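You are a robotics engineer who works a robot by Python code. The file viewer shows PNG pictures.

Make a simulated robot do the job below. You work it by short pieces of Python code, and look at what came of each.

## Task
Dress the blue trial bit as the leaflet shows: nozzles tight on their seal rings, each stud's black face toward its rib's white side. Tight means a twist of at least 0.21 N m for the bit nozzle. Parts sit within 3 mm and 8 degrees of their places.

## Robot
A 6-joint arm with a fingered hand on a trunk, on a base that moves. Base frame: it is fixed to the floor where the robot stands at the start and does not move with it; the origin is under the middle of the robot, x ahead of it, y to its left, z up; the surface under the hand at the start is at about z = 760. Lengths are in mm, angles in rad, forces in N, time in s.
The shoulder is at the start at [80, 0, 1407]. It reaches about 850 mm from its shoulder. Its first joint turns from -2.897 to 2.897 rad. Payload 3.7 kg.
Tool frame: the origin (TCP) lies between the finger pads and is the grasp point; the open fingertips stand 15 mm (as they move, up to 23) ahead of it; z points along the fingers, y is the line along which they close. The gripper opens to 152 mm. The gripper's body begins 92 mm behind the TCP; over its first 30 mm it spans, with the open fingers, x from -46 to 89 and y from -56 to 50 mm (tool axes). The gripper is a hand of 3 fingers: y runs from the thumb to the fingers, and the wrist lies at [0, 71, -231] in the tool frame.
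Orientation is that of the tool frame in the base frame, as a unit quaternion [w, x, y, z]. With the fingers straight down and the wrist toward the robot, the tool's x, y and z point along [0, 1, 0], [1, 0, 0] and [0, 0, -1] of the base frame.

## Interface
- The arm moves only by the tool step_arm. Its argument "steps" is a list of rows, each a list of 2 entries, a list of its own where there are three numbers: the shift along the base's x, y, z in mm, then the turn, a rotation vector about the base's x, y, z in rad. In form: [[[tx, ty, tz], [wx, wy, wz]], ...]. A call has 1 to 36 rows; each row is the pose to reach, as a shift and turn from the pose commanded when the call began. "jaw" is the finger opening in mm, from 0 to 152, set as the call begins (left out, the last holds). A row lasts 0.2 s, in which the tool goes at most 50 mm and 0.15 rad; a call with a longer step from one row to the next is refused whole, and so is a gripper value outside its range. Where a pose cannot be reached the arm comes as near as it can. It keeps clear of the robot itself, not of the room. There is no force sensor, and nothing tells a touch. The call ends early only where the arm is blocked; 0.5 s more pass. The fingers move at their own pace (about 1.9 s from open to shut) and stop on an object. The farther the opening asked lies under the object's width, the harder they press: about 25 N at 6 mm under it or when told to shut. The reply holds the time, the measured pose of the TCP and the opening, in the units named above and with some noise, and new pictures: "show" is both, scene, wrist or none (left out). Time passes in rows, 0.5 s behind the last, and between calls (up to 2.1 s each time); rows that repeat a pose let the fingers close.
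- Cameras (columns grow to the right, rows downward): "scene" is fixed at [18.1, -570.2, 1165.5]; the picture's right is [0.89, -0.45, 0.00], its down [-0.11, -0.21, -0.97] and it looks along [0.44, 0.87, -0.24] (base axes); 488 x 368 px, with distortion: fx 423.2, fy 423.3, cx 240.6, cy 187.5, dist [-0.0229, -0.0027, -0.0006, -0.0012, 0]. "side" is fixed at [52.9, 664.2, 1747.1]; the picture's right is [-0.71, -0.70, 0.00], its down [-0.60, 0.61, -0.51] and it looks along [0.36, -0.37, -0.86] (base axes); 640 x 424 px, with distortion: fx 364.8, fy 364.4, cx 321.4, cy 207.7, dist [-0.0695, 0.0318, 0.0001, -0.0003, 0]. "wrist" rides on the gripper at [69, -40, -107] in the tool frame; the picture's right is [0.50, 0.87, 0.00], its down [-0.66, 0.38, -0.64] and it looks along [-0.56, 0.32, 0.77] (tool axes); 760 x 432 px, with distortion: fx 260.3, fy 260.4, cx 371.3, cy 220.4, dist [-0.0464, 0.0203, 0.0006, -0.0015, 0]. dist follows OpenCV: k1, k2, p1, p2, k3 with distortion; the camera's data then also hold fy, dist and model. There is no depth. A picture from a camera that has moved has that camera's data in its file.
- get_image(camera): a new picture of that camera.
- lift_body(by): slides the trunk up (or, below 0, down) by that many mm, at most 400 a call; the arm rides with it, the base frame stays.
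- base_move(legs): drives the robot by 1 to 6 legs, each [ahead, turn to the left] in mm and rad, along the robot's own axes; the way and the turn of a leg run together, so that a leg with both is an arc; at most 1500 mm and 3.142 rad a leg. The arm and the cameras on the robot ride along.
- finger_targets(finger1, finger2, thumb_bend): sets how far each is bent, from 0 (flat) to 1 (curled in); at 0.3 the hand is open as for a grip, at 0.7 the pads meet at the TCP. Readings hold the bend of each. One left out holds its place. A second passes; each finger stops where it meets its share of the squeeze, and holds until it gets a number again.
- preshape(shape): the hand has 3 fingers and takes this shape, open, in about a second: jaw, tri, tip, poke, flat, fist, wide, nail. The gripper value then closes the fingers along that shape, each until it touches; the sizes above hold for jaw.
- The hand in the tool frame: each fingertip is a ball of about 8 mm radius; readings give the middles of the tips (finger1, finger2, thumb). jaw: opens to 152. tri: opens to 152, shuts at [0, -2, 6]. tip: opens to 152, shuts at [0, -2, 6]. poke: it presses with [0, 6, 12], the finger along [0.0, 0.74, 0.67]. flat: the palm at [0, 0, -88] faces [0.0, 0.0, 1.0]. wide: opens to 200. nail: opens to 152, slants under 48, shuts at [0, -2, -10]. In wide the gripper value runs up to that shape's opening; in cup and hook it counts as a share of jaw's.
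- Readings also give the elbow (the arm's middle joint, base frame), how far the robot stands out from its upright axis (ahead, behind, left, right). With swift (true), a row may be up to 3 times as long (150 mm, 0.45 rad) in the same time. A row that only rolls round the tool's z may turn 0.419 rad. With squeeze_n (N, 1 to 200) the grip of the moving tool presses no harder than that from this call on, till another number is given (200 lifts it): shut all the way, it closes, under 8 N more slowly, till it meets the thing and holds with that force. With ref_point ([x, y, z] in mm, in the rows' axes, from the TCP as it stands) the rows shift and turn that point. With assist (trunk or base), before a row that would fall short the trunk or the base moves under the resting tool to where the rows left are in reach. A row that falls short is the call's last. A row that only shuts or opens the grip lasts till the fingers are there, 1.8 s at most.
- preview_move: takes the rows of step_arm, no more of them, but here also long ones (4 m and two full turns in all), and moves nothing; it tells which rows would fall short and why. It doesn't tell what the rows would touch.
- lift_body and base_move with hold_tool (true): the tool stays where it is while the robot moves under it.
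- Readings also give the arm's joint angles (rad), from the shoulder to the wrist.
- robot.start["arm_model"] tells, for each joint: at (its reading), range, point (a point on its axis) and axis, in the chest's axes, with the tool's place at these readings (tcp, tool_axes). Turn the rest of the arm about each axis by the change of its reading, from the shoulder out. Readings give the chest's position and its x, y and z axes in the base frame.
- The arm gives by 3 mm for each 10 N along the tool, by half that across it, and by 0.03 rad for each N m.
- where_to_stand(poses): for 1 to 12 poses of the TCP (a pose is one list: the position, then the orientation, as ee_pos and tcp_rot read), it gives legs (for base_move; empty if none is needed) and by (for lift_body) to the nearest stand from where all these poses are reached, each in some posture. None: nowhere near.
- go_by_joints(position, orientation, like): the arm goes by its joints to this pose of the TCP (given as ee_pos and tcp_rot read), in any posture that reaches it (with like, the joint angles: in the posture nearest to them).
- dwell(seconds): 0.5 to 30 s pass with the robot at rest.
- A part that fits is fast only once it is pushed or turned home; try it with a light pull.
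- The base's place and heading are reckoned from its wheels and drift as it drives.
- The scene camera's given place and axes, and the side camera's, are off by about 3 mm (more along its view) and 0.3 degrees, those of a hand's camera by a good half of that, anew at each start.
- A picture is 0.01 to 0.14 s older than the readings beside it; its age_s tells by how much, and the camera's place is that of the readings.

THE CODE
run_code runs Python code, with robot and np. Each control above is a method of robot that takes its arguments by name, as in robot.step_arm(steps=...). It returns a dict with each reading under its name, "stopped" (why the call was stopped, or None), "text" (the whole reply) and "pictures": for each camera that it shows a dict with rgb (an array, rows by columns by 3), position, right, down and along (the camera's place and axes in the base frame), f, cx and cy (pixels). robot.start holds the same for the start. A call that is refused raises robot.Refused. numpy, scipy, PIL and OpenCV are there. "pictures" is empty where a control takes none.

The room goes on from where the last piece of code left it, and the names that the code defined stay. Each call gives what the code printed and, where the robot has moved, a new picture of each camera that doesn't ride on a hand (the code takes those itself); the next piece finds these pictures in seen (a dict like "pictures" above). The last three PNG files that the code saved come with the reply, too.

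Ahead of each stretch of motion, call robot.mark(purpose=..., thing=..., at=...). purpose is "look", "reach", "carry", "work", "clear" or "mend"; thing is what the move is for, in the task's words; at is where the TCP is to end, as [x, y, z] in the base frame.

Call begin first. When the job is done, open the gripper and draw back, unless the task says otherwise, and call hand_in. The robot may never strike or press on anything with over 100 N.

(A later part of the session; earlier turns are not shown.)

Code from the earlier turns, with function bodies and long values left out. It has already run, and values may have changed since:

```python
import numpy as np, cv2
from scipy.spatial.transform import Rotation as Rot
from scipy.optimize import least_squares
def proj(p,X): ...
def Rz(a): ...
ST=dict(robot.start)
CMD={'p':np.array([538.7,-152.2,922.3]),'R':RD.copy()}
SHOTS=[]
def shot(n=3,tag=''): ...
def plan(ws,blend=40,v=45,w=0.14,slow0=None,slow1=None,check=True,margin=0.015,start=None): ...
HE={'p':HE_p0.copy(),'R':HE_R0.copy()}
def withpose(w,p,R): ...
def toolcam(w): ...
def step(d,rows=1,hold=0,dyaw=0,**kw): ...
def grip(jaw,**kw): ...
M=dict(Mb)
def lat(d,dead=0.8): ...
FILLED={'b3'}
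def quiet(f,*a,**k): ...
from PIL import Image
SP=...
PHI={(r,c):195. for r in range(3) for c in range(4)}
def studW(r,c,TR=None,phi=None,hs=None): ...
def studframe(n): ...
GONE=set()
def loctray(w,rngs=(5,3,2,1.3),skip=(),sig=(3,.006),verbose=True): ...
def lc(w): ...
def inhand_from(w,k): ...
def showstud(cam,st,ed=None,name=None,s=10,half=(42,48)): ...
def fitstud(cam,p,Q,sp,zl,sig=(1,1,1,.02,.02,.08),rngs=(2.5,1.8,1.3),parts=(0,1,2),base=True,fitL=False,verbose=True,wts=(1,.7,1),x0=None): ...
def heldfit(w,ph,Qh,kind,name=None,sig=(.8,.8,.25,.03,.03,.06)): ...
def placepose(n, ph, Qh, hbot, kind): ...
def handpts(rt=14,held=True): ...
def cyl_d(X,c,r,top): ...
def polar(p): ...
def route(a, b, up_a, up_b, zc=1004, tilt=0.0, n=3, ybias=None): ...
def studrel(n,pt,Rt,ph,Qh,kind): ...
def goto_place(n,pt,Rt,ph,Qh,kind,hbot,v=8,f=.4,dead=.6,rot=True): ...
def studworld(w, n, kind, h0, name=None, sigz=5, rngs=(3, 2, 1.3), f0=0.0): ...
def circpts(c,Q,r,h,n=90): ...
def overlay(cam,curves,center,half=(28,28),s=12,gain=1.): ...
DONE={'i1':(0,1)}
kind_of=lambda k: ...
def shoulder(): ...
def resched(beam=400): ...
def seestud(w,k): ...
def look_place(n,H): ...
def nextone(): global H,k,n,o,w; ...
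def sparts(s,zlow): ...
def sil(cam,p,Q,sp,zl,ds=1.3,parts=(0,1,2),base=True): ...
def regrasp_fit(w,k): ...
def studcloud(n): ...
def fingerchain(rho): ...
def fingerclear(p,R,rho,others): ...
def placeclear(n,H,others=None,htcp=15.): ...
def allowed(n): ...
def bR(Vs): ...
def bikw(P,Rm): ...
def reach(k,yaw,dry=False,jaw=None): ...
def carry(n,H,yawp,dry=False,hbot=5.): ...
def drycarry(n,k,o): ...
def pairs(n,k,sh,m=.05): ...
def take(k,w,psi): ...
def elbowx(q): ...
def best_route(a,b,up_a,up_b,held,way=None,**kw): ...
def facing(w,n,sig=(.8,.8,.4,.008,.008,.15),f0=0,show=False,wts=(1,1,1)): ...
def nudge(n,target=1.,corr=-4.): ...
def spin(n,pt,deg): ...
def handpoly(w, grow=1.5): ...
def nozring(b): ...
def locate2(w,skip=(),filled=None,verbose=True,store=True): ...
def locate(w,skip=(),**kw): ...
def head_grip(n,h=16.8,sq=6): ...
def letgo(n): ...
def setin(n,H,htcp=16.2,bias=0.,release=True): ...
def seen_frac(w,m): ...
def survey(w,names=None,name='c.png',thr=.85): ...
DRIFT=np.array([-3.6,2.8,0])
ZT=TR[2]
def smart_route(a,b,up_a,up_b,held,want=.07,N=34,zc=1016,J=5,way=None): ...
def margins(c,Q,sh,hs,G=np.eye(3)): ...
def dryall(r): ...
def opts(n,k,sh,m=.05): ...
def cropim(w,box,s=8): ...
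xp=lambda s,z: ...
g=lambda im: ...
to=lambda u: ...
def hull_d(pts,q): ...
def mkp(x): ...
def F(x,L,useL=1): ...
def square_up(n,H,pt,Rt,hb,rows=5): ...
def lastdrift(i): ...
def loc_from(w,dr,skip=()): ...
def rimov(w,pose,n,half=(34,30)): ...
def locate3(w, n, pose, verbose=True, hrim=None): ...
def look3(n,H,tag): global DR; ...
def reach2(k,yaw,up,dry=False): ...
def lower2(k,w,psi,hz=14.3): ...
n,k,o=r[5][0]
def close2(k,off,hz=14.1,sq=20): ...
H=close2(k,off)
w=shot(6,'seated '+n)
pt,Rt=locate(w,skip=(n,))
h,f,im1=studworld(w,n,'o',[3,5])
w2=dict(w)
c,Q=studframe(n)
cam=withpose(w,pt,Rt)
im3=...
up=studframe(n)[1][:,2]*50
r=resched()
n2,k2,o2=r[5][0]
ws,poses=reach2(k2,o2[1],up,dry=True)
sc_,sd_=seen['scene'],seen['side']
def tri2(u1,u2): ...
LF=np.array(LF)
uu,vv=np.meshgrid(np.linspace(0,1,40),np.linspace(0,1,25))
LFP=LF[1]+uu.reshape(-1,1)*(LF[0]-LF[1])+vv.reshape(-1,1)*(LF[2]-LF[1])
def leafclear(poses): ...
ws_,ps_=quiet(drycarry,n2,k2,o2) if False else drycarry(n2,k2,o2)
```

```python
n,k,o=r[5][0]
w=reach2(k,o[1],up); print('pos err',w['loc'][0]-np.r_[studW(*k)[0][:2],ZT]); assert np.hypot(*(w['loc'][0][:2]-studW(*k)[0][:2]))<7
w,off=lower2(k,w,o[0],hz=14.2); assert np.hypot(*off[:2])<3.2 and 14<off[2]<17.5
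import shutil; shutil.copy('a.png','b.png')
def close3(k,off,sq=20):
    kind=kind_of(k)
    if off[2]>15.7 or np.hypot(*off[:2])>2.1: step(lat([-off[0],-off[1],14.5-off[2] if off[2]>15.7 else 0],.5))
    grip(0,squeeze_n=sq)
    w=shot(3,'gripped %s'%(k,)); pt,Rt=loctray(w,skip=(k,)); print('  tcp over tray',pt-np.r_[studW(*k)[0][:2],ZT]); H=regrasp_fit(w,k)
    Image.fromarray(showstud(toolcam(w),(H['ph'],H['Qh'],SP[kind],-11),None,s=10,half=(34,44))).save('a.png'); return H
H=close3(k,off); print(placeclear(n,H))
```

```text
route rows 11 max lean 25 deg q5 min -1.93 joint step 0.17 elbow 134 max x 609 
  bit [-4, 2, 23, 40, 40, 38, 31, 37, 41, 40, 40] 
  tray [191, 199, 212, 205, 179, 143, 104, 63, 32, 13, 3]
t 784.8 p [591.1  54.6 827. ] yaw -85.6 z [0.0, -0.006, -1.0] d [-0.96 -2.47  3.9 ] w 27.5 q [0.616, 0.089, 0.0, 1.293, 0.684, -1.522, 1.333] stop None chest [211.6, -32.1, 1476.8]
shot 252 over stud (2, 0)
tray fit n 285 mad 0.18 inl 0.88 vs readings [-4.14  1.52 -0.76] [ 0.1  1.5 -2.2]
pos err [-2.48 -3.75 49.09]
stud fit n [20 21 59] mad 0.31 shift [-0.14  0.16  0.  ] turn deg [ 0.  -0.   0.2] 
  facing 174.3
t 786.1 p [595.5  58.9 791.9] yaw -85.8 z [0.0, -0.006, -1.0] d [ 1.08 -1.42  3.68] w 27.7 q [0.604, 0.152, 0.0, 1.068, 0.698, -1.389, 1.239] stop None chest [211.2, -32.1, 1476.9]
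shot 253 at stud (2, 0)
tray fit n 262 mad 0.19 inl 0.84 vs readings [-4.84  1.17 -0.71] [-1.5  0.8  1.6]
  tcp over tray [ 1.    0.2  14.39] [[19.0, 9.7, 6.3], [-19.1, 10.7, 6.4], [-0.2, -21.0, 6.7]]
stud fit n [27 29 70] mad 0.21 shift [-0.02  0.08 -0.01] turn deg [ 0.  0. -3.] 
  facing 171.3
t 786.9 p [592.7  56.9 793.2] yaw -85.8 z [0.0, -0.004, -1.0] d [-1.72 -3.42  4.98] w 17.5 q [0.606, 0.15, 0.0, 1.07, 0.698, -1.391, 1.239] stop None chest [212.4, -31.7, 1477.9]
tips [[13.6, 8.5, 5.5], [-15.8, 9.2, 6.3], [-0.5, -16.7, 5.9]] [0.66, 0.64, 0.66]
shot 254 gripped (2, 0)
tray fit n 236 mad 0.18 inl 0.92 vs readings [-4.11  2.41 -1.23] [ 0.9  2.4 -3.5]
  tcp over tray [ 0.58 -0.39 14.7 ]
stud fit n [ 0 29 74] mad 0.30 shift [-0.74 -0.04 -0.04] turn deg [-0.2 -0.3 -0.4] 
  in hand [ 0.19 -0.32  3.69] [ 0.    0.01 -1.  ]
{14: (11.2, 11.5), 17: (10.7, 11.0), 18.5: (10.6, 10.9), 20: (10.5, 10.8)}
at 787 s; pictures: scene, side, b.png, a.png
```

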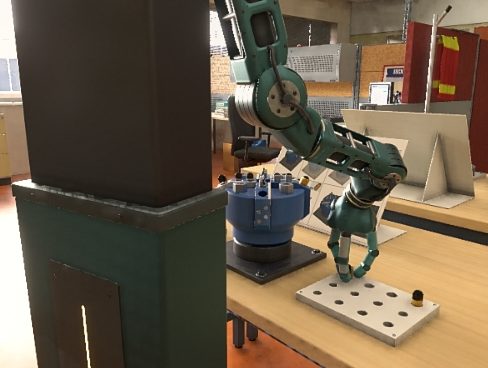

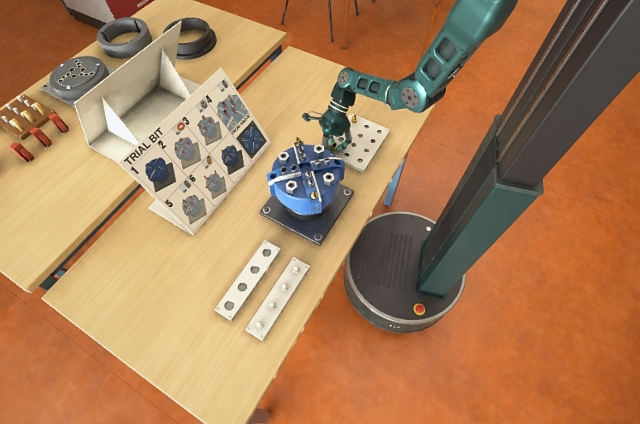

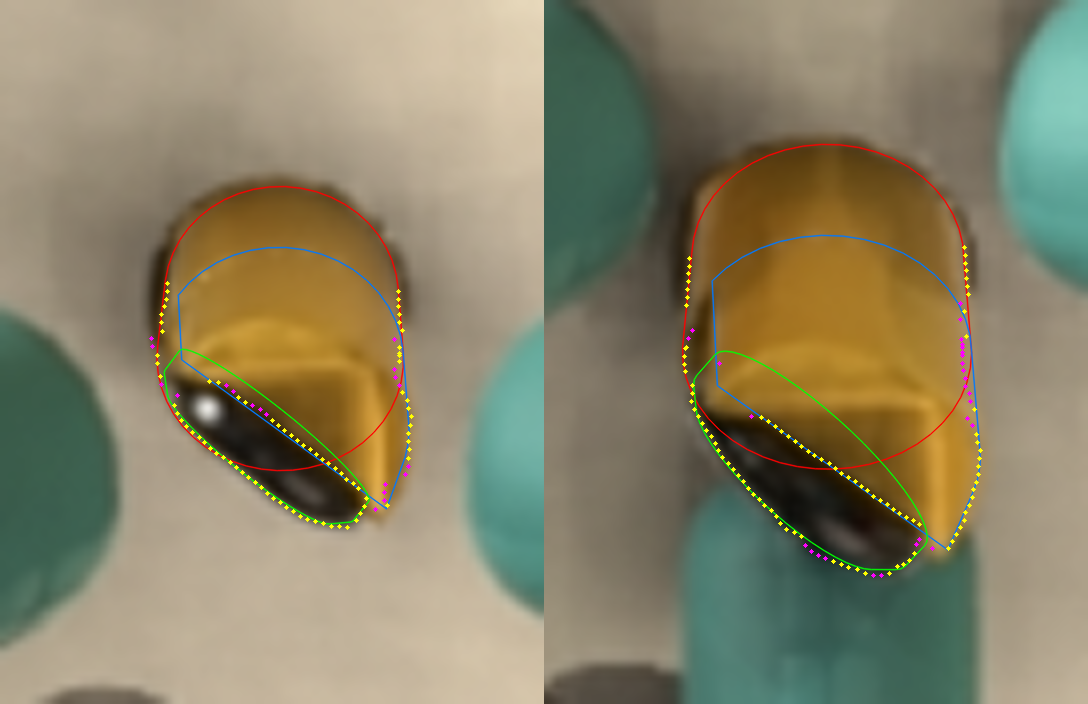

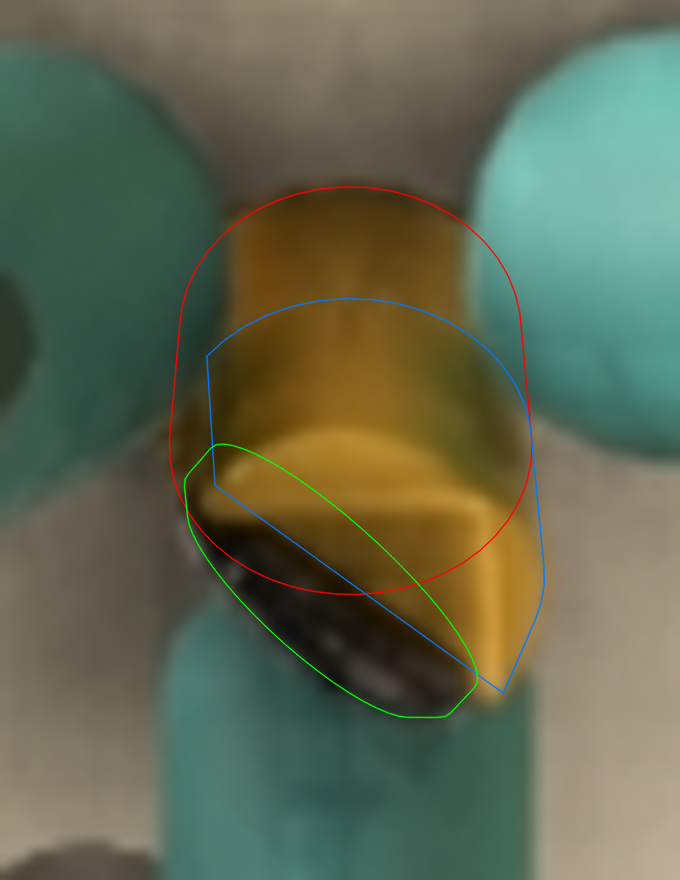

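```python
def trayviews(kk,idx,phi0,thr=0.):
    out=[]; ims=[]
    for i in idx:
        s=SHOTS[i]
        if 'loc' not in s or not s['tag'].startswith(('over stud','at stud','gripped')): continue
        c=lc(s); p,Q,sp,zl=studW(*kk,phi=phi0); u=proj(c,p+[0,0,8])
        if not(40<u[0]<720 and 45<u[1]<300): continue
        hp=handpoly(s); x,y=int(u[0]),int(u[1])
        if hp[y-14:y+14,x-14:x+14].mean()>.12 and str(kk) not in s['tag']: continue
        try: st,ed=fitstud(c,p,Q,sp,zl,sig=(.5,.5,.15,.004,.004,.1),base=False,verbose=False)
        except Exception as ex: continue
        e=Q.T@(c['position']-p); ph_=np.degrees(np.arctan2(st[1][1,0],st[1][0,0]))%360
        print(i,s['tag'],'az %.0f zen %.0f dist %.0f'%(np.degrees(np.arctan2(e[1],e[0])),np.degrees(np.arccos(e[2]/np.linalg.norm(e))),np.linalg.norm(e)),'facing %.1f'%ph_,'score %.0f/%d'%(np.exp(-(ed[1]/.5)**2).sum(),len(ed[1]))); out.append(ph_)
    print(kk,'median',np.median(out).round(1),'mean',np.mean(out).round(1)); return out
a_=trayviews((2,0),range(160,255),174.1); b_=trayviews((2,3),range(160,255),218.9); c_=trayviews((2,1),range(160,247),194.5); d_=trayviews((2,2),range(160,238),204)
```

```text
163 over stud az 58 zen 52 dist 236 facing 172.3 score 77/100
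180 at stud (1, 0) az 34 zen 48 dist 168 facing 170.7 score 82/113
181 gripped (1, 0) az 34 zen 48 dist 168 facing 170.4 score 87/117
185 over stud (1, 1) az 89 zen 44 dist 199 facing 175.6 score 57/96
186 at stud (1, 1) az 86 zen 52 dist 179 facing 175.3 score 90/131
187 gripped (1, 1) az 86 zen 52 dist 179 facing 175.4 score 91/127
192 over stud (1, 3) az 69 zen 53 dist 239 facing 174.1 score 99/125
193 at stud (1, 3) az 67 zen 60 dist 221 facing 174.9 score 125/150
194 gripped (1, 3) az 67 zen 60 dist 221 facing 174.6 score 124/151
235 over stud (2, 2) az 158 zen 32 dist 168 facing 175.4 score 97/162
236 at stud (2, 2) az 160 zen 37 dist 141 facing 175.0 score 120/218
237 gripped (2, 2) az 160 zen 37 dist 141 facing 174.7 score 116/219
244 over stud (2, 1) az 29 zen 25 dist 159 facing 173.2 score 128/170
246 gripped (2, 1) az 28 zen 31 dist 130 facing 177.1 score 44/102
252 over stud (2, 0) az -142 zen 28 dist 163 facing 174.3 score 62/100
253 at stud (2, 0) az -141 zen 36 dist 136 facing 171.2 score 79/126
254 gripped (2, 0) az -141 zen 36 dist 136 facing 171.0 score 68/113
(2, 0) median 174.6 mean 173.8
163 over stud az -39 zen 46 dist 210 facing 219.5 score 153/183
164 at stud az -39 zen 53 dist 187 facing 220.2 score 207/269
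179 over stud (1, 0) az -69 zen 51 dist 224 facing 218.1 score 142/178
220 over stud (1, 2) az -134 zen 26 dist 159 facing 219.2 score 85/142
221 at stud (1, 2) az -136 zen 35 dist 134 facing 219.7 score 105/168
222 gripped (1, 2) az -136 zen 35 dist 134 facing 219.1 score 104/166
236 at stud (2, 2) az -149 zen 46 dist 161 facing 218.6 score 93/116
237 gripped (2, 2) az -149 zen 46 dist 161 facing 218.7 score 81/106
254 gripped (2, 0) az -138 zen 60 dist 221 facing 218.7 score 113/128
(2, 3) median 219.1 mean 219.1
205 over stud (0, 3) az 13 zen 45 dist 203 facing 193.9 score 173/233
206 at stud (0, 3) az 12 zen 52 dist 180 facing 194.5 score 213/295
207 gripped (0, 3) az 12 zen 52 dist 180 facing 194.8 score 202/296
221 at stud (1, 2) az 134 zen 20 dist 117 facing 194.3 score 145/199
222 gripped (1, 2) az 134 zen 20 dist 117 facing 193.7 score 138/193
230 gripped (0, 2) az 58 zen 53 dist 184 facing 193.9 score 113/154
235 over stud (2, 2) az 171 zen 25 dist 157 facing 194.2 score 77/115
237 gripped (2, 2) az 175 zen 30 dist 130 facing 193.8 score 97/145
244 over stud (2, 1) az -30 zen 29 dist 164 facing 194.7 score 97/140
245 at stud (2, 1) az -32 zen 35 dist 135 facing 195.0 score 114/163
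246 gripped (2, 1) az -32 zen 35 dist 136 facing 194.8 score 116/144
(2, 1) median 194.3 mean 194.3
180 at stud (1, 0) az -40 zen 51 dist 179 facing 205.6 score 137/175
181 gripped (1, 0) az -40 zen 51 dist 179 facing 206.0 score 156/183
185 over stud (1, 1) az 20 zen 22 dist 154 facing 203.3 score 159/204
186 at stud (1, 1) az 17 zen 30 dist 128 facing 204.2 score 200/258
187 gripped (1, 1) az 17 zen 30 dist 127 facing 204.1 score 196/265
193 at stud (1, 3) az 8 zen 51 dist 176 facing 205.5 score 96/139
199 over stud (0, 0) az -88 zen 42 dist 192 facing 204.0 score 168/217
205 over stud (0, 3) az -17 zen 44 dist 201 facing 206.5 score 117/154
206 at stud (0, 3) az -18 zen 52 dist 178 facing 205.6 score 138/187
207 gripped (0, 3) az -18 zen 52 dist 179 facing 204.7 score 139/185
220 over stud (1, 2) az -154 zen 11 dist 145 facing 203.8 score 70/153
221 at stud (1, 2) az -153 zen 18 dist 116 facing 204.8 score 103/193
222 gripped (1, 2) az -153 zen 18 dist 115 facing 206.4 score 101/180
228 over stud (0, 2) az 35 zen 37 dist 179 facing 202.9 score 143/180
229 at stud (0, 2) az 35 zen 44 dist 154 facing 203.6 score 181/233
230 gripped (0, 2) az 35 zen 44 dist 154 facing 203.4 score 181/233
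235 over stud (2, 2) az -158 zen 28 dist 162 facing 203.7 score 66/93
236 at stud (2, 2) az -156 zen 35 dist 138 facing 203.2 score 82/119
237 gripped (2, 2) az -155 zen 35 dist 137 facing 205.4 score 53/87
(2, 2) median 204.2 mean 204.6
at 787 s; pictures: none, as the robot has not moved
```

```python
BIAS=-3.
H['Qh']=H['Qh']@Rz(np.radians(-BIAS))
dflt=plan.__defaults__; print(dflt); plan.__defaults__=(dflt[0],36,.11)+dflt[3:]
try: w=carry(n,H,o[2],hbot=7.)
finally: plan.__defaults__=dflt
print(ST['fingertips'])
Image.fromarray(np.clip(w['rgb'],0,255).astype(np.uint8)).save('a.png')
```

```text
(40, 45, 0.14, None, None, True, 0.015, None)
  route rows 19 max lean 25 deg q5 min -1.80 joint step 0.17 elbow 129 max x 638 
  bit [44, 44, 44, 40, 35, 30, 31, 40, 45, 44, 36, 29, 25, 23, 21, 19, 4, -9, -15] 
  tray [-12, -10, -2, 29, 63, 96, 128, 158, 185, 209, 230, 251, 271, 289, 310, 331, 326, 316, 310]
t 790.7 p [559.5 354.1 970. ] yaw -109.5 z [-0.218, -0.371, -0.903] d [-0.39 -2.97  0.72] w 17.1 q [-0.339, 0.581, 0.0, 1.112, 0.148, -1.468, 2.834] stop None chest [212.4, -31.6, 1477.3]
shot 255 stud over o0
fit n 53 mad 0.096 inl 1.00 vs readings [-3.4   2.17  0.42] [ 0.4  0.7 -0.6]
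  fit2 n 41 94 inl 1.00 0.97 moved [0.16 0.   0.1 ] [ 0.4  0.7 -2.4]
stud fit n [22 22 40] mad 0.29 shift [0.69 0.38 0.04] turn deg [1.2 0.1 5.7] 
  held: shoulder [-0.55 -0.07  3.65] bottom [-0.59  0.16 22.35] axis [ 0.   -0.01 -1.  ] psi 175.5
  stud end in hole frame [-0.32  3.36  7.16] tilt [ 1.2 -0.1] facing off 5.6 tcp h 29.5
[[11.1, 6.5, 5.8], [-13.7, 8.1, 4.5], [-0.3, -13.2, 5.2]]
at 791 s; pictures: scene, side, b.png, a.png
```

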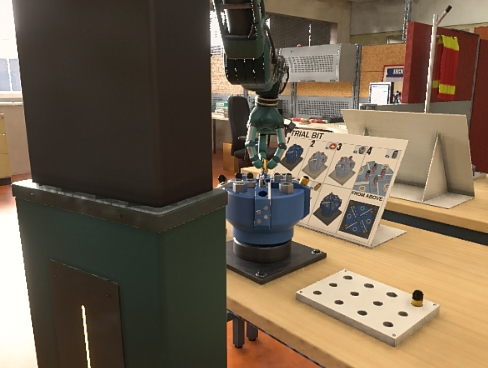

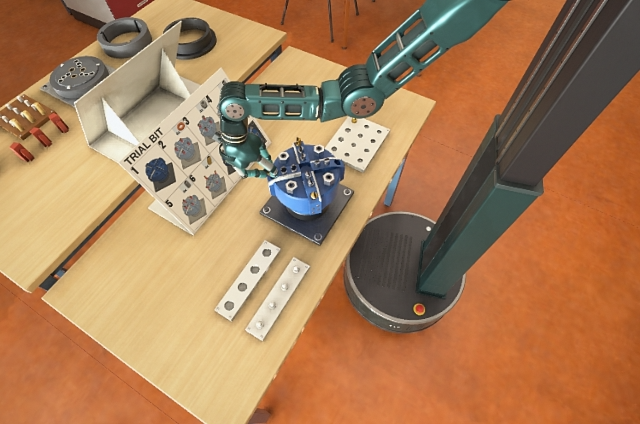

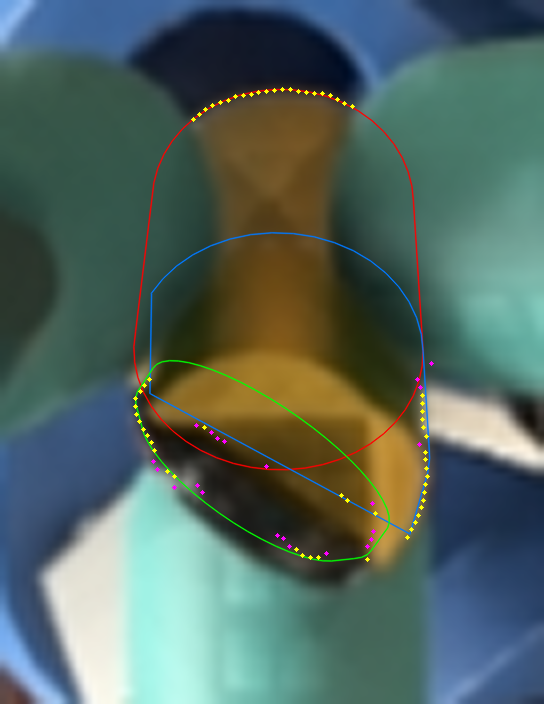

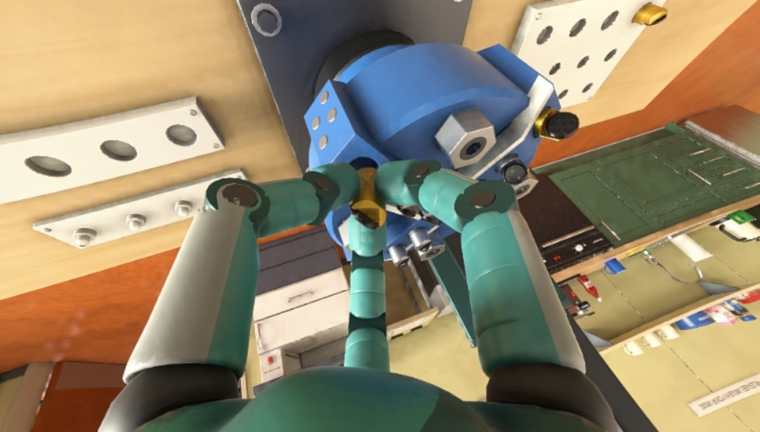

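```python
w=shot(6,'held gold again'); pt,Rt=locate(w,skip=(n,)); w0=SHOTS[254]
box=(340,150,402,236); im=np.hstack([g(cropim(w0,box,12)),g(cropim(w,box,12))]); Image.fromarray(im).save('a.png')
tc=toolcam(w); p0,Q0=inhand_from(w0,k); Q0=Q0@Rz(np.radians(174.2-PHI[k])); e_=np.array([-.866,.5,0]); ax=np.cross([0,0,-1.],e_); res=[]
for tl_ in (0,3,6,10):
  for sh_ in (0,1,2):
    for dz in (0,1.):
        T=Rot.from_rotvec(ax*np.radians(tl_)).as_matrix()
        try: st,ed=fitstud(tc,p0+e_*sh_+[0,0,dz],T@Q0,SP['o'],-18.7,sig=(1,1,.6,.05,.05,.05),wts=(1.6,.7,1),rngs=(2,1.5,1.3),verbose=False)
        except Exception: continue
        res.append((np.exp(-(ed[1]/.5)**2).sum(),st,ed))
res.sort(key=lambda x:-x[0])
for sc,st,ed in res[:8]: print(round(sc),len(ed[1]),st[0],st[1][:,2].round(3),np.degrees(Rot.from_matrix(Q0.T@st[1]).as_rotvec()).round(1))
print(p0); showstud(tc,res[0][1],res[0][2],'b.png',s=11,half=(34,48));
```

```text
shot 256 held gold again
fit n 53 mad 0.095 inl 1.00 vs readings [-3.36  2.2   0.45] [ 0.3  0.7 -0.6]
  fit2 n 41 95 inl 1.00 0.96 moved [ 0.09 -0.05  0.05] [ 0.3  0.8 -2.3]
81 120 [-0.97  0.05  3.25] [-0.05 -0.   -1.  ] [-0.2  2.4 -1.2]
81 119 [-0.91  0.02  3.17] [-0.04 -0.   -1.  ] [-0.1  2.4 -1.4]
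80 118 [-1.02  0.08  3.34] [-0.05 -0.   -1.  ] [-0.2  2.5 -1.4]
80 118 [-1.12  0.14  3.52] [-0.05  0.   -1.  ] [-0.3  2.5 -1.7]
80 118 [-1.15  0.16  3.55] [-0.05  0.   -1.  ] [-0.3  2.6 -1.5]
80 120 [-1.27  0.26  3.73] [-0.05  0.   -1.  ] [-0.5  2.9 -1.4]
80 119 [-1.18  0.18  3.59] [-0.05  0.   -1.  ] [-0.4  2.6 -1.7]
79 118 [-1.1   0.12  3.45] [-0.05  0.   -1.  ] [-0.3  2.6 -1.4]
[-0.54 -0.44  3.65]
at 791 s; pictures: a.png, b.png
```

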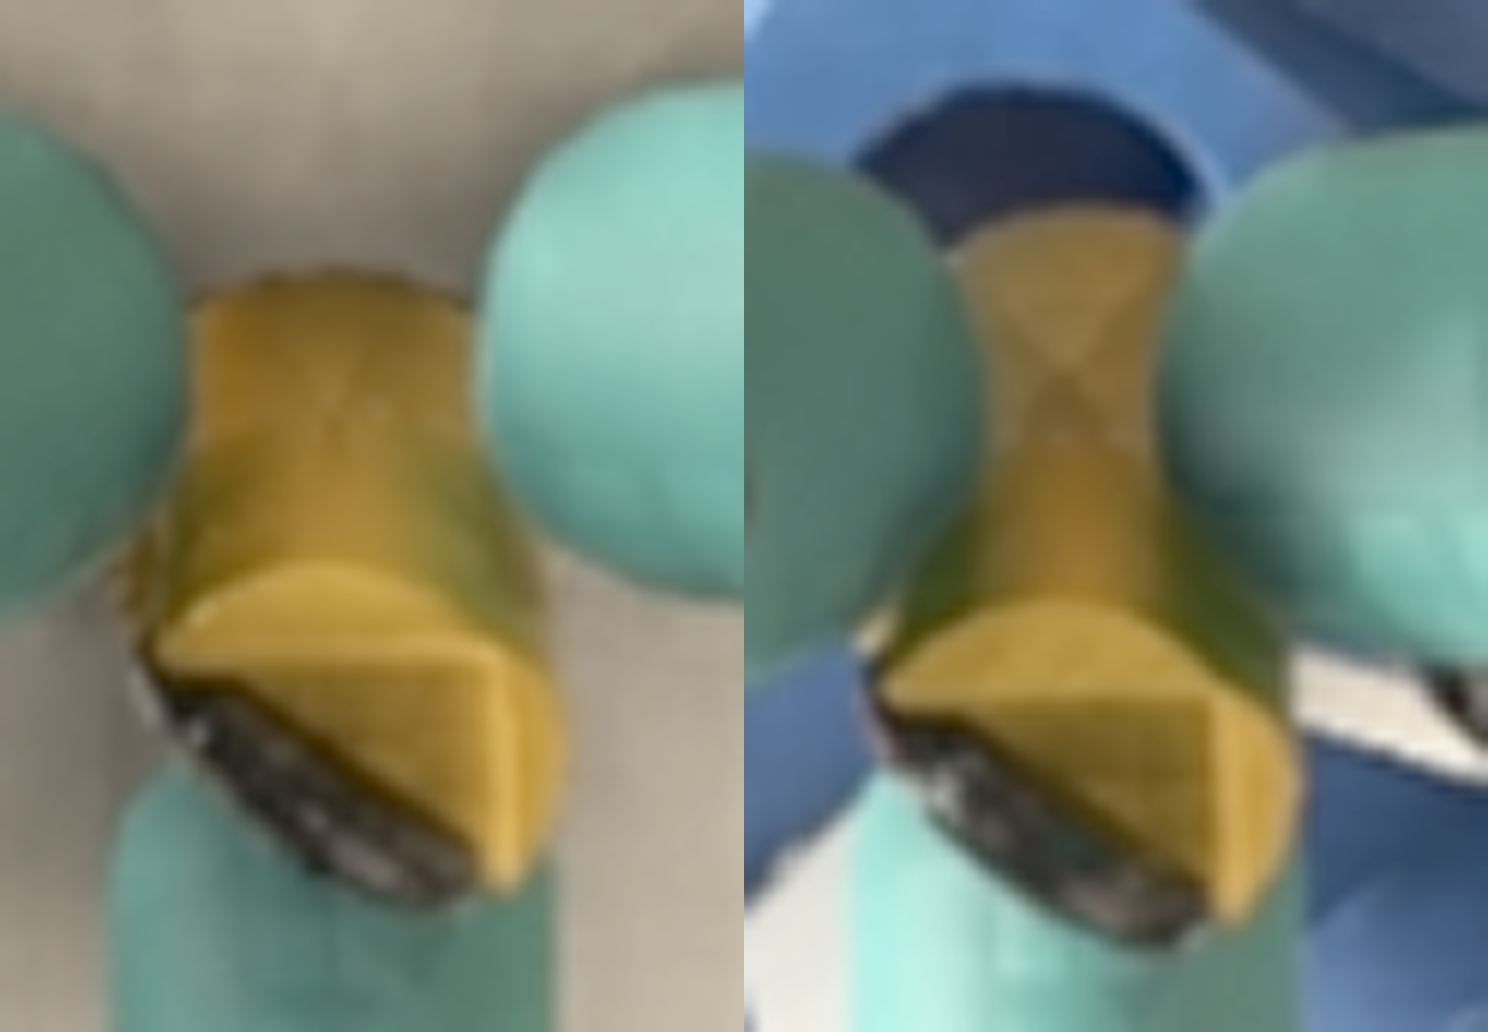

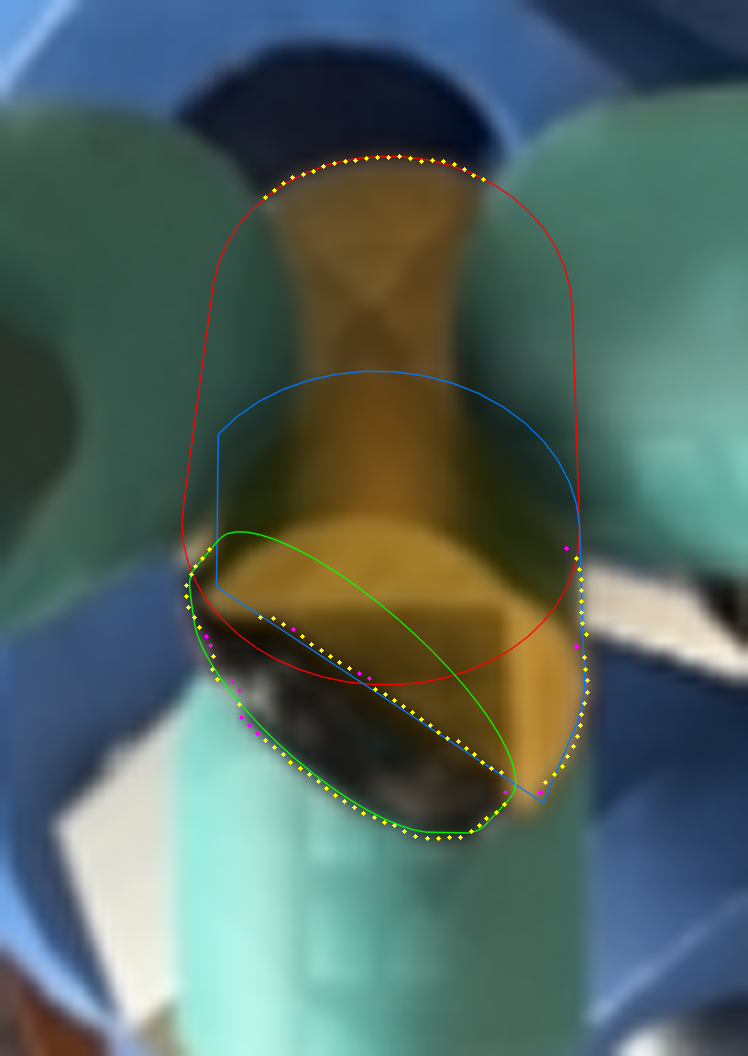

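```python
st=res[4][1]; BIAS=-2.; H['ph'],H['Qh']=st[0].copy(),st[1]@Rz(np.radians(-BIAS))
w['loc']=locate3(w,n,w['loc']); DR=lastdrift(len(SHOTS)-1); pt,Rt=w['loc']; bot,rv=studrel(n,pt,Rt,H['ph'],H['Qh'],'o')
survey(w,name='c.png')
im0=rimov(w,w['loc'],n)
robot.mark(purpose='carry',thing='gold stud',at=[float(x) for x in (placepose(n,H['ph'],H['Qh'],-7,'o')[0]-DR[0]).round()])
goto_place(n,pt,Rt,H['ph'],H['Qh'],'o',1.8,v=6,dead=.2)
w=look3(n,H,'mouth'); pt,Rt=w['loc']; bot,rv=studrel(n,pt,Rt,H['ph'],H['Qh'],'o')
ph,Qh,im=heldfit(w,H['ph'],H['Qh']@Rz(np.radians(BIAS)),'o',None,sig=(.6,.6,.25,.025,.025,.05)); print(ST['fingertips'])
Image.fromarray(np.hstack([im0,rimov(w,w['loc'],n)])).save('a.png'); Image.fromarray(im).save('b.png')
```

```text
fit3 [(40, 0.1), (95, 0.12), (25, 0.08), (163, 0.41)] vs readings [-3.33  2.07  0.45] [ 0.8  1.3 -3.8]
  stud end in hole frame [-0.63  3.36  7.17] tilt [-0.   2.6] facing off 0.7 tcp h 29.4
  i1 facing 2.6 [ 0.26 -0.18  3.35] score 28/46 seen 1.00 from az 154 zen 66
  m1 facing 4.5 [0.49 0.18 3.4 ] score 31/42 seen 1.00 from az 148 zen 67
  m3 facing 3.1 [ 0.4  -0.15  3.37] score 51/92 seen 0.88 from az -1 zen 64
  o3 facing -4.9 [-0.16 -0.56  3.48] score 81/117 seen 1.00 from az 20 zen 68
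t 792.0 p [560.3 355.5 964.2] yaw -110.2 z [-0.256, -0.35, -0.901] d [-0.22 -1.89  1.16] w 17.1 q [-0.321, 0.592, 0.0, 1.066, 0.18, -1.44, 2.843] stop None chest [212.2, -31.8, 1477.3]
shot 257 mouth o0
  fit3 [(34, 0.1), (108, 0.11), (22, 0.23), (176, 0.49)] vs readings [-3.61  2.24 -0.19] [ 1.2  2.7 -3.5]
  stud end in hole frame [0.67 0.29 1.86] tilt [0.1 0.2] facing off 0.1 tcp h 24.1
stud fit n [22 25 73] mad 0.29 shift [-0.    0.02  0.09] turn deg [-0.2 -0.   0.9] 
  held: shoulder [-1.16  0.18  3.46] bottom [-0.25  0.11 22.14] axis [-0.05  0.   -1.  ] psi 169.6
[[11.1, 6.5, 5.8], [-13.7, 8.1, 4.5], [-0.3, -13.2, 5.2]]
at 792 s; pictures: scene, side, c.png, a.png, b.png
```

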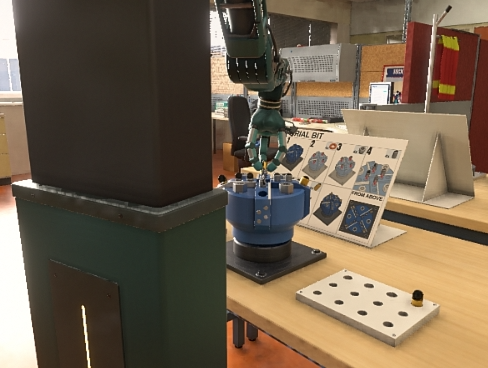

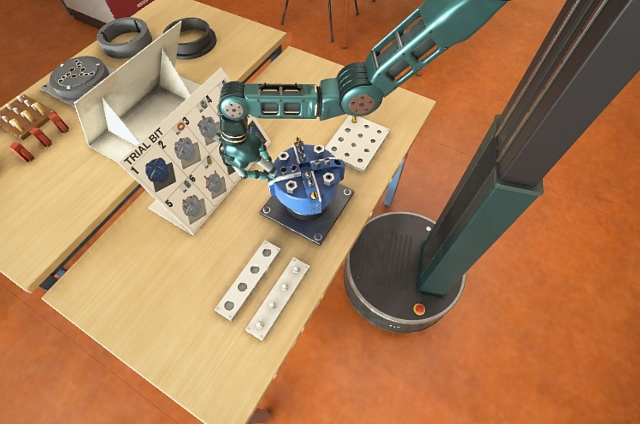

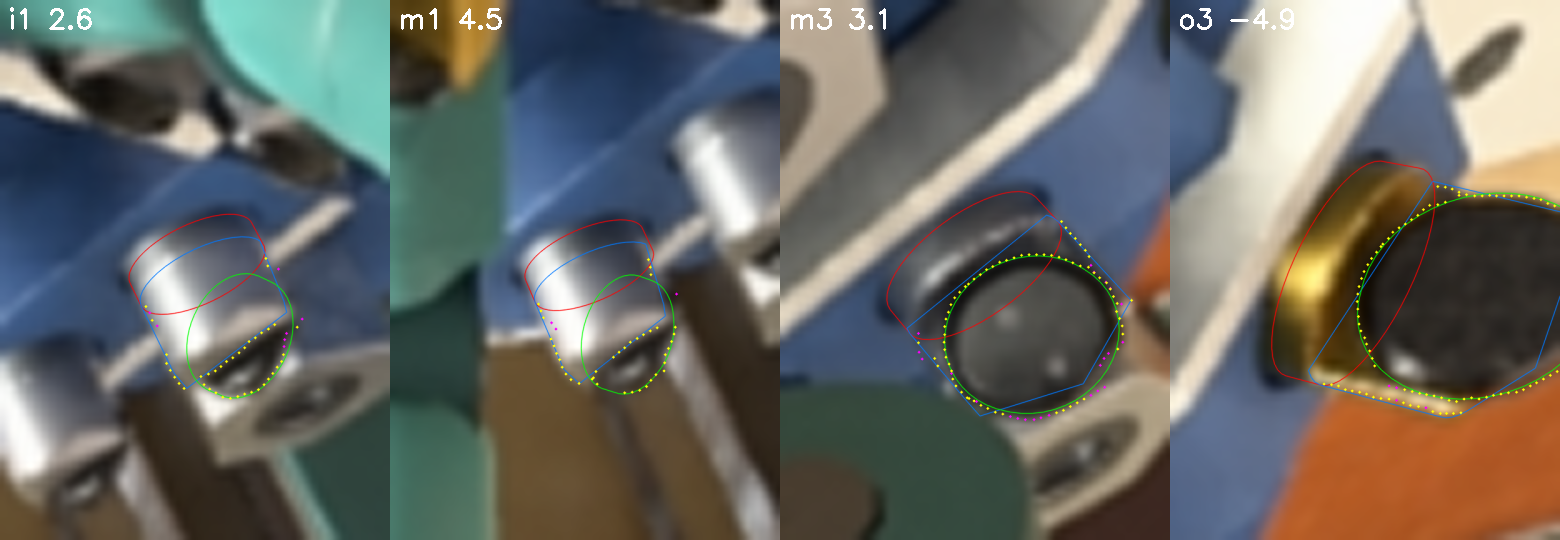

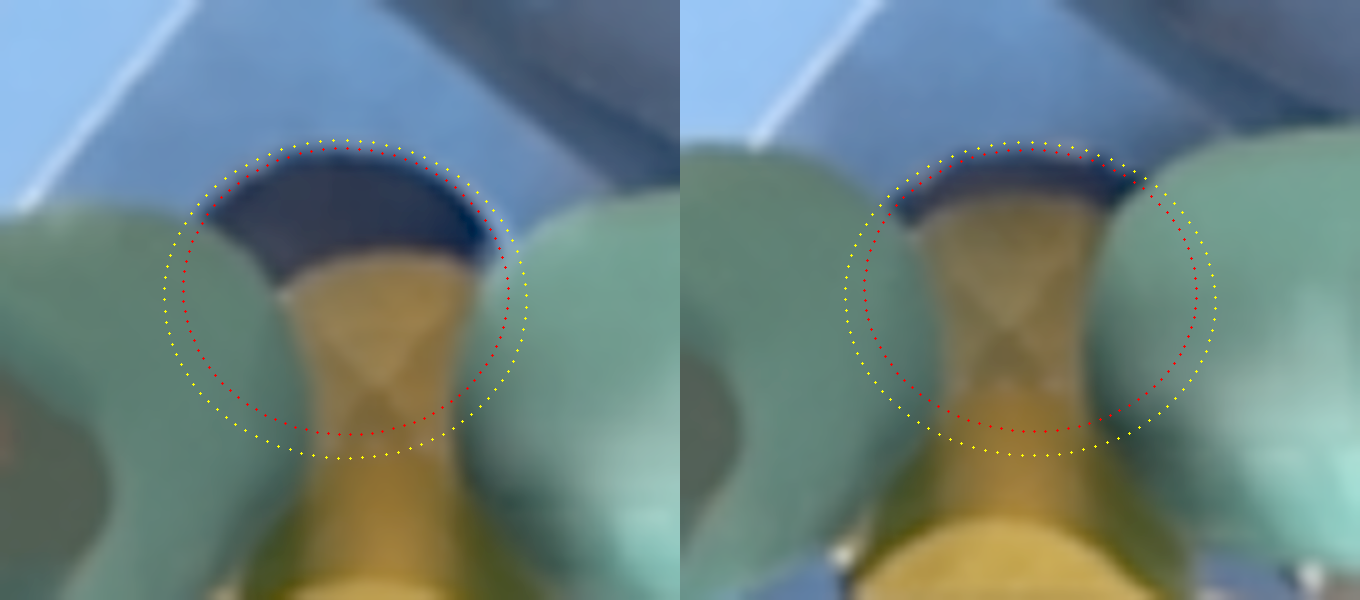

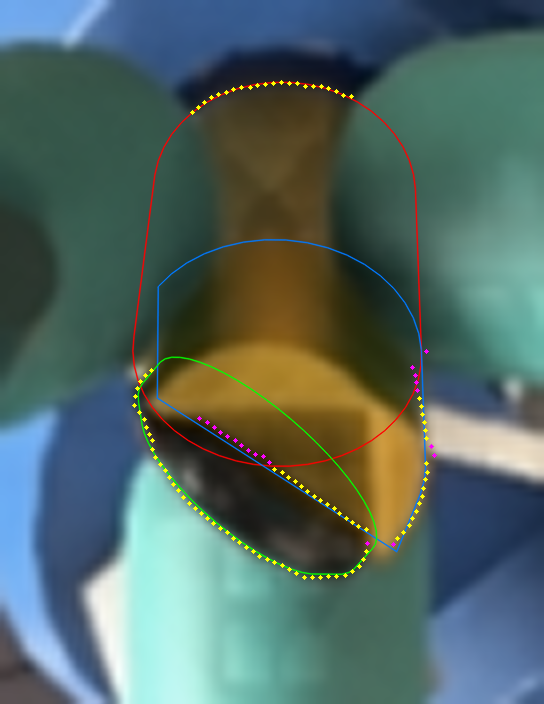

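```python
goto_place(n,pt,Rt,H['ph'],H['Qh'],'o',-7.0,v=3.5,f=.15,dead=.2,rot=False)
w=shot(3,'stud in '+n); pt,Rt=locate(w,skip=(n,)); bot,rv=studrel(n,pt,Rt,H['ph'],H['Qh'],'o'); h,f,im1=studworld(w,n,'o',[bot[2]+18.7]); print(ST['fingertips'])
Image.fromarray(np.hstack([im1,cropim(w,(337,150,405,238),8)])).save('a.png')
```

```text
t 793.5 p [557.9 351.6 956.1] yaw -110.3 z [-0.256, -0.352, -0.9] d [-1.22 -2.48  1.18] w 17.0 q [-0.319, 0.578, 0.0, 1.059, 0.182, -1.421, 2.838] stop None chest [212.0, -32.1, 1477.3]
shot 258 stud in o0
fit n 26 mad 0.100 inl 0.96 vs readings [-2.94  3.03  0.54] [ 0.  -0.1 -0. ]
  fit2 n 28 102 inl 0.96 0.90 moved [-0.72 -0.84 -0.27] [ 1.7  2.6 -1.9]
  stud end in hole frame [ 0.6   0.66 -7.46] tilt [0.2 0.1] facing off 0.1 tcp h 14.7
  o0: shoulder 12.21 over the mouth, side [-0.05  0.02] facing off -2.0 tilt [-0.1  0.1] score 58/98
[[11.1, 6.5, 5.8], [-13.7, 8.1, 4.5], [-0.3, -13.2, 5.2]]
at 794 s; pictures: scene, side, a.png
```

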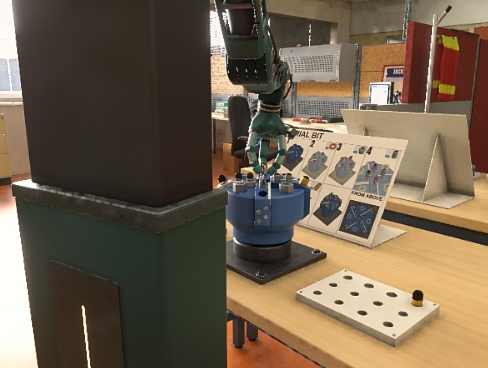

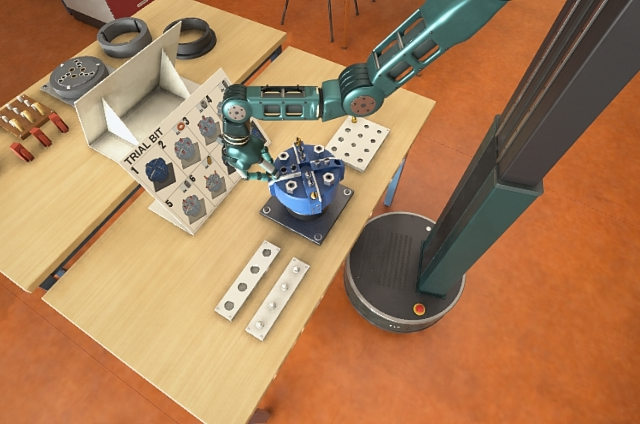

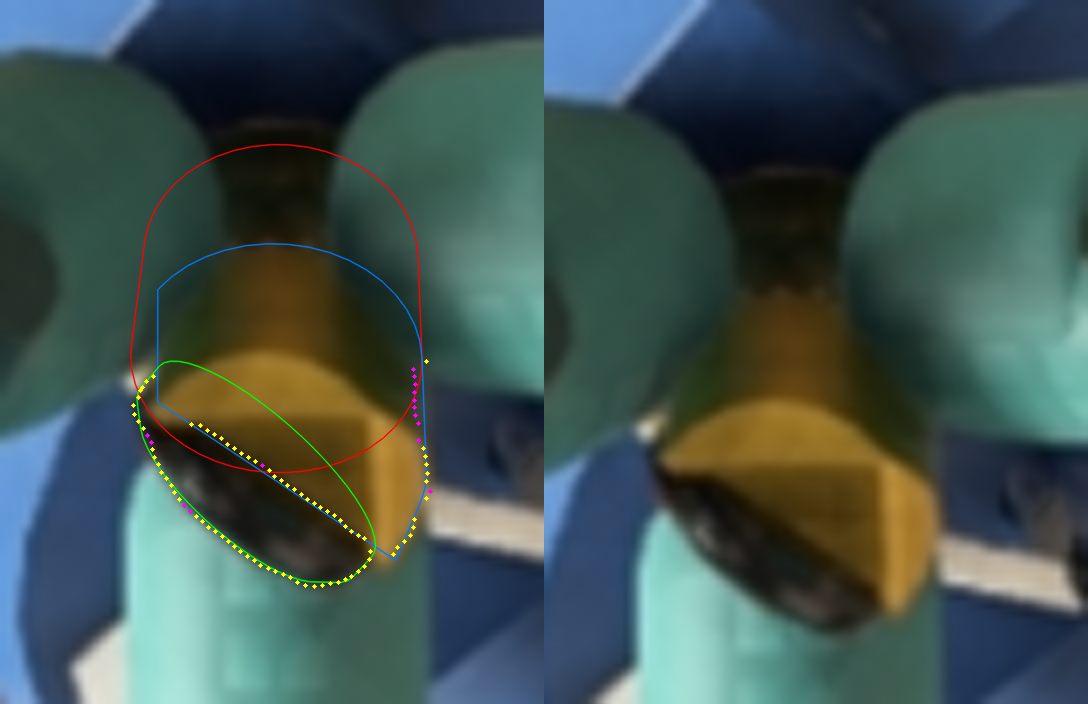

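```python
robot.mark(purpose='clear',thing='gold stud',at=[float(x) for x in CMD['p'].round()])
grip(27); FILLED.add(n)
w=shot(6,'stud let go '+n); pt,Rt=locate(w,skip=(n,)); h,f,im1=studworld(w,n,'o',[3,6,9,12]); print(facing(w,n)[:4])
c,Q=studframe(n); cam=withpose(w,pt,Rt)
im3=overlay(cam,[(circpts(c,Q,M['rhog']+M['ch'],0),(255,255,0)),(circpts(c,Q,9.5,3.2),(0,255,0))],c,half=(34,44),s=8,gain=1.6)
Image.fromarray(np.hstack([im1,im3])).save('a.png')
```

```text
t 794.8 p [557.9 351.8 956.1] yaw -110.2 z [-0.256, -0.35, -0.901] d [-1.22 -2.28  1.18] w 27.1 q [-0.319, 0.578, 0.0, 1.059, 0.182, -1.419, 2.838] stop None chest [212.0, -32.1, 1477.3]
tips [[17.0, 9.8, 5.1], [-18.2, 10.9, 5.8], [-0.1, -20.5, 4.4]] [0.64, 0.63, 0.63]
shot 259 stud let go o0
fit n 34 mad 0.089 inl 1.00 vs readings [-3.57  2.52  0.45] [ 0.  -0.1 -0. ]
  fit2 n 30 57 inl 1.00 0.82 moved [-0.18 -0.31 -0.01] [ 0.8  2.3 -0.8]
  o0: shoulder 2.94 over the mouth, side [-0.03 -0.  ] facing off -5.0 tilt [0.2 0.2] score 65/88
(np.float64(-5.038439744610031), array([-0.2 , -0.12,  3.23]), 67.04204659865934, 91)
at 795 s; pictures: scene, side, a.png
```

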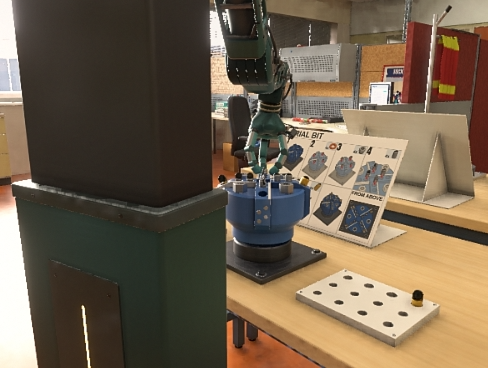

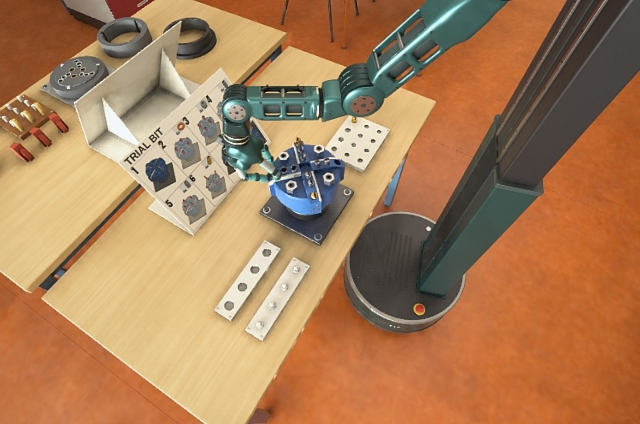

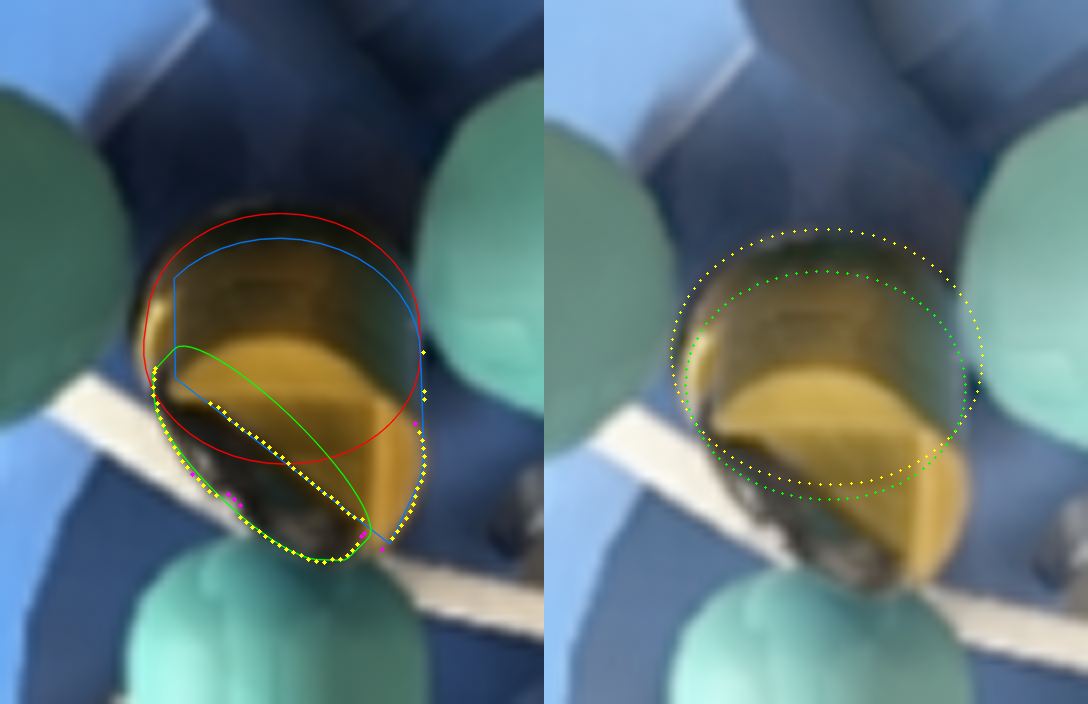

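```python
DONE[n]=H['k']; GONE.add(k); up=studframe(n)[1][:,2]*50
r=resched(); dryall(r)
n2,k2,o2=r[5][0]; ws,poses=reach2(k2,o2[1],up,dry=True); print([fingerclear(p+DRIFT,R,21,list(DONE))[0] for p,R in poses[:12]]); print(leafclear(poses))
def viewtable(poses,names):
    for i,(p,R) in enumerate(poses):
        fw=dict(w,loc=(p+DRIFT,R)); out=[]
        for m in names:
            try: fr,az,zen=seen_frac(fw,m)
            except Exception: continue
            if fr>.85: out.append('%s(%d,%d,%d)'%(m,az,zen,np.linalg.norm(p+R@HE['p']-studframe(m)[0])))
        print(i,p.round(),' '.join(out))
viewtable(poses[:12],sorted(DONE))
```

```text
cost 240
o2 (2, 3) psi 340 yaw -161 -> -51  rel -145 -> -96  margin 0.12
o2 (2, 3)
  route rows 17 max lean 26 deg q5 min -1.71 joint step 0.22 elbow 109 max x 629 
  bit [-6, 4, 20, 20, 21, 25, 31, 41, 59, 80, 104, 131, 158, 181, 194, 195, 195] 
  tray [304, 314, 326, 301, 269, 242, 220, 201, 184, 165, 148, 126, 95, 61, 32, 13, 3]
  route rows 20 max lean 25 deg q5 min -1.94 joint step 0.13 elbow -7 max x 629 
  bit [201, 201, 201, 192, 181, 172, 161, 136, 114, 95, 79, 66, 56, 44, 33, 23, 15, 4, -8, -17] 
  tray [-10, -10, 4, 26, 49, 73, 95, 113, 129, 141, 151, 162, 176, 190, 201, 206, 206, 197, 188, 182]
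  route rows 17 max lean 26 deg q5 min -1.71 joint step 0.22 elbow 108 max x 629 
  bit [-6, 4, 20, 21, 21, 25, 31, 41, 59, 80, 104, 130, 158, 181, 194, 195, 195] 
  tray [304, 314, 327, 301, 270, 243, 220, 201, 184, 165, 148, 126, 95, 61, 32, 13, 3]
[4.0, 12.8, 29.4, 28.6, 43.0, 32.3, 32.5, 56.5, 88.5, 122.6, 155.7, 183.9]
[133, 135, 141, 151, 164, 176, 189, 200, 212, 219, 227, 239, 251, 261, 267, 264, 261]
0 [562. 359. 966.] i1(153,67,236) m1(147,68,249) o0(-141,33,158) o3(17,69,217)
1 [565. 363. 978.] i1(153,65,246) m1(147,66,258) o3(18,67,227)
2 [570. 365. 998.] m1(147,63,271) m3(-4,58,236) o0(-147,27,187) o3(19,62,240)
3 [ 576.  329. 1003.] o3(17,53,217)
4 [ 582.  284. 1006.] i0(-144,49,214) i2(50,55,249) m1(123,58,268) m2(54,58,267) o1(115,82,296) o3(11,40,197)
5 [ 588.  240. 1010.] i0(-162,49,225) i1(113,55,258) i3(-57,46,214) m1(110,58,279) m3(-51,42,198) o1(105,83,309) o3(0,26,189)
6 [ 594.  196. 1012.] i1(100,56,275) i2(20,53,257) i3(-75,47,227) m1(99,59,298) o1(97,85,330)
7 [ 600.  151. 1009.] i2(7,55,273) m1(89,61,321) m2(14,56,277) o0(145,68,291)
8 [ 606.  108. 1000.] i2(-3,59,293) m2(3,59,293) o0(142,75,327)
9 [611.  66. 986.] m2(-6,64,312) o0(140,81,363)
10 [615.  24. 970.] 
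11 [620. -14. 947.]
at 795 s; pictures: scene, side
```

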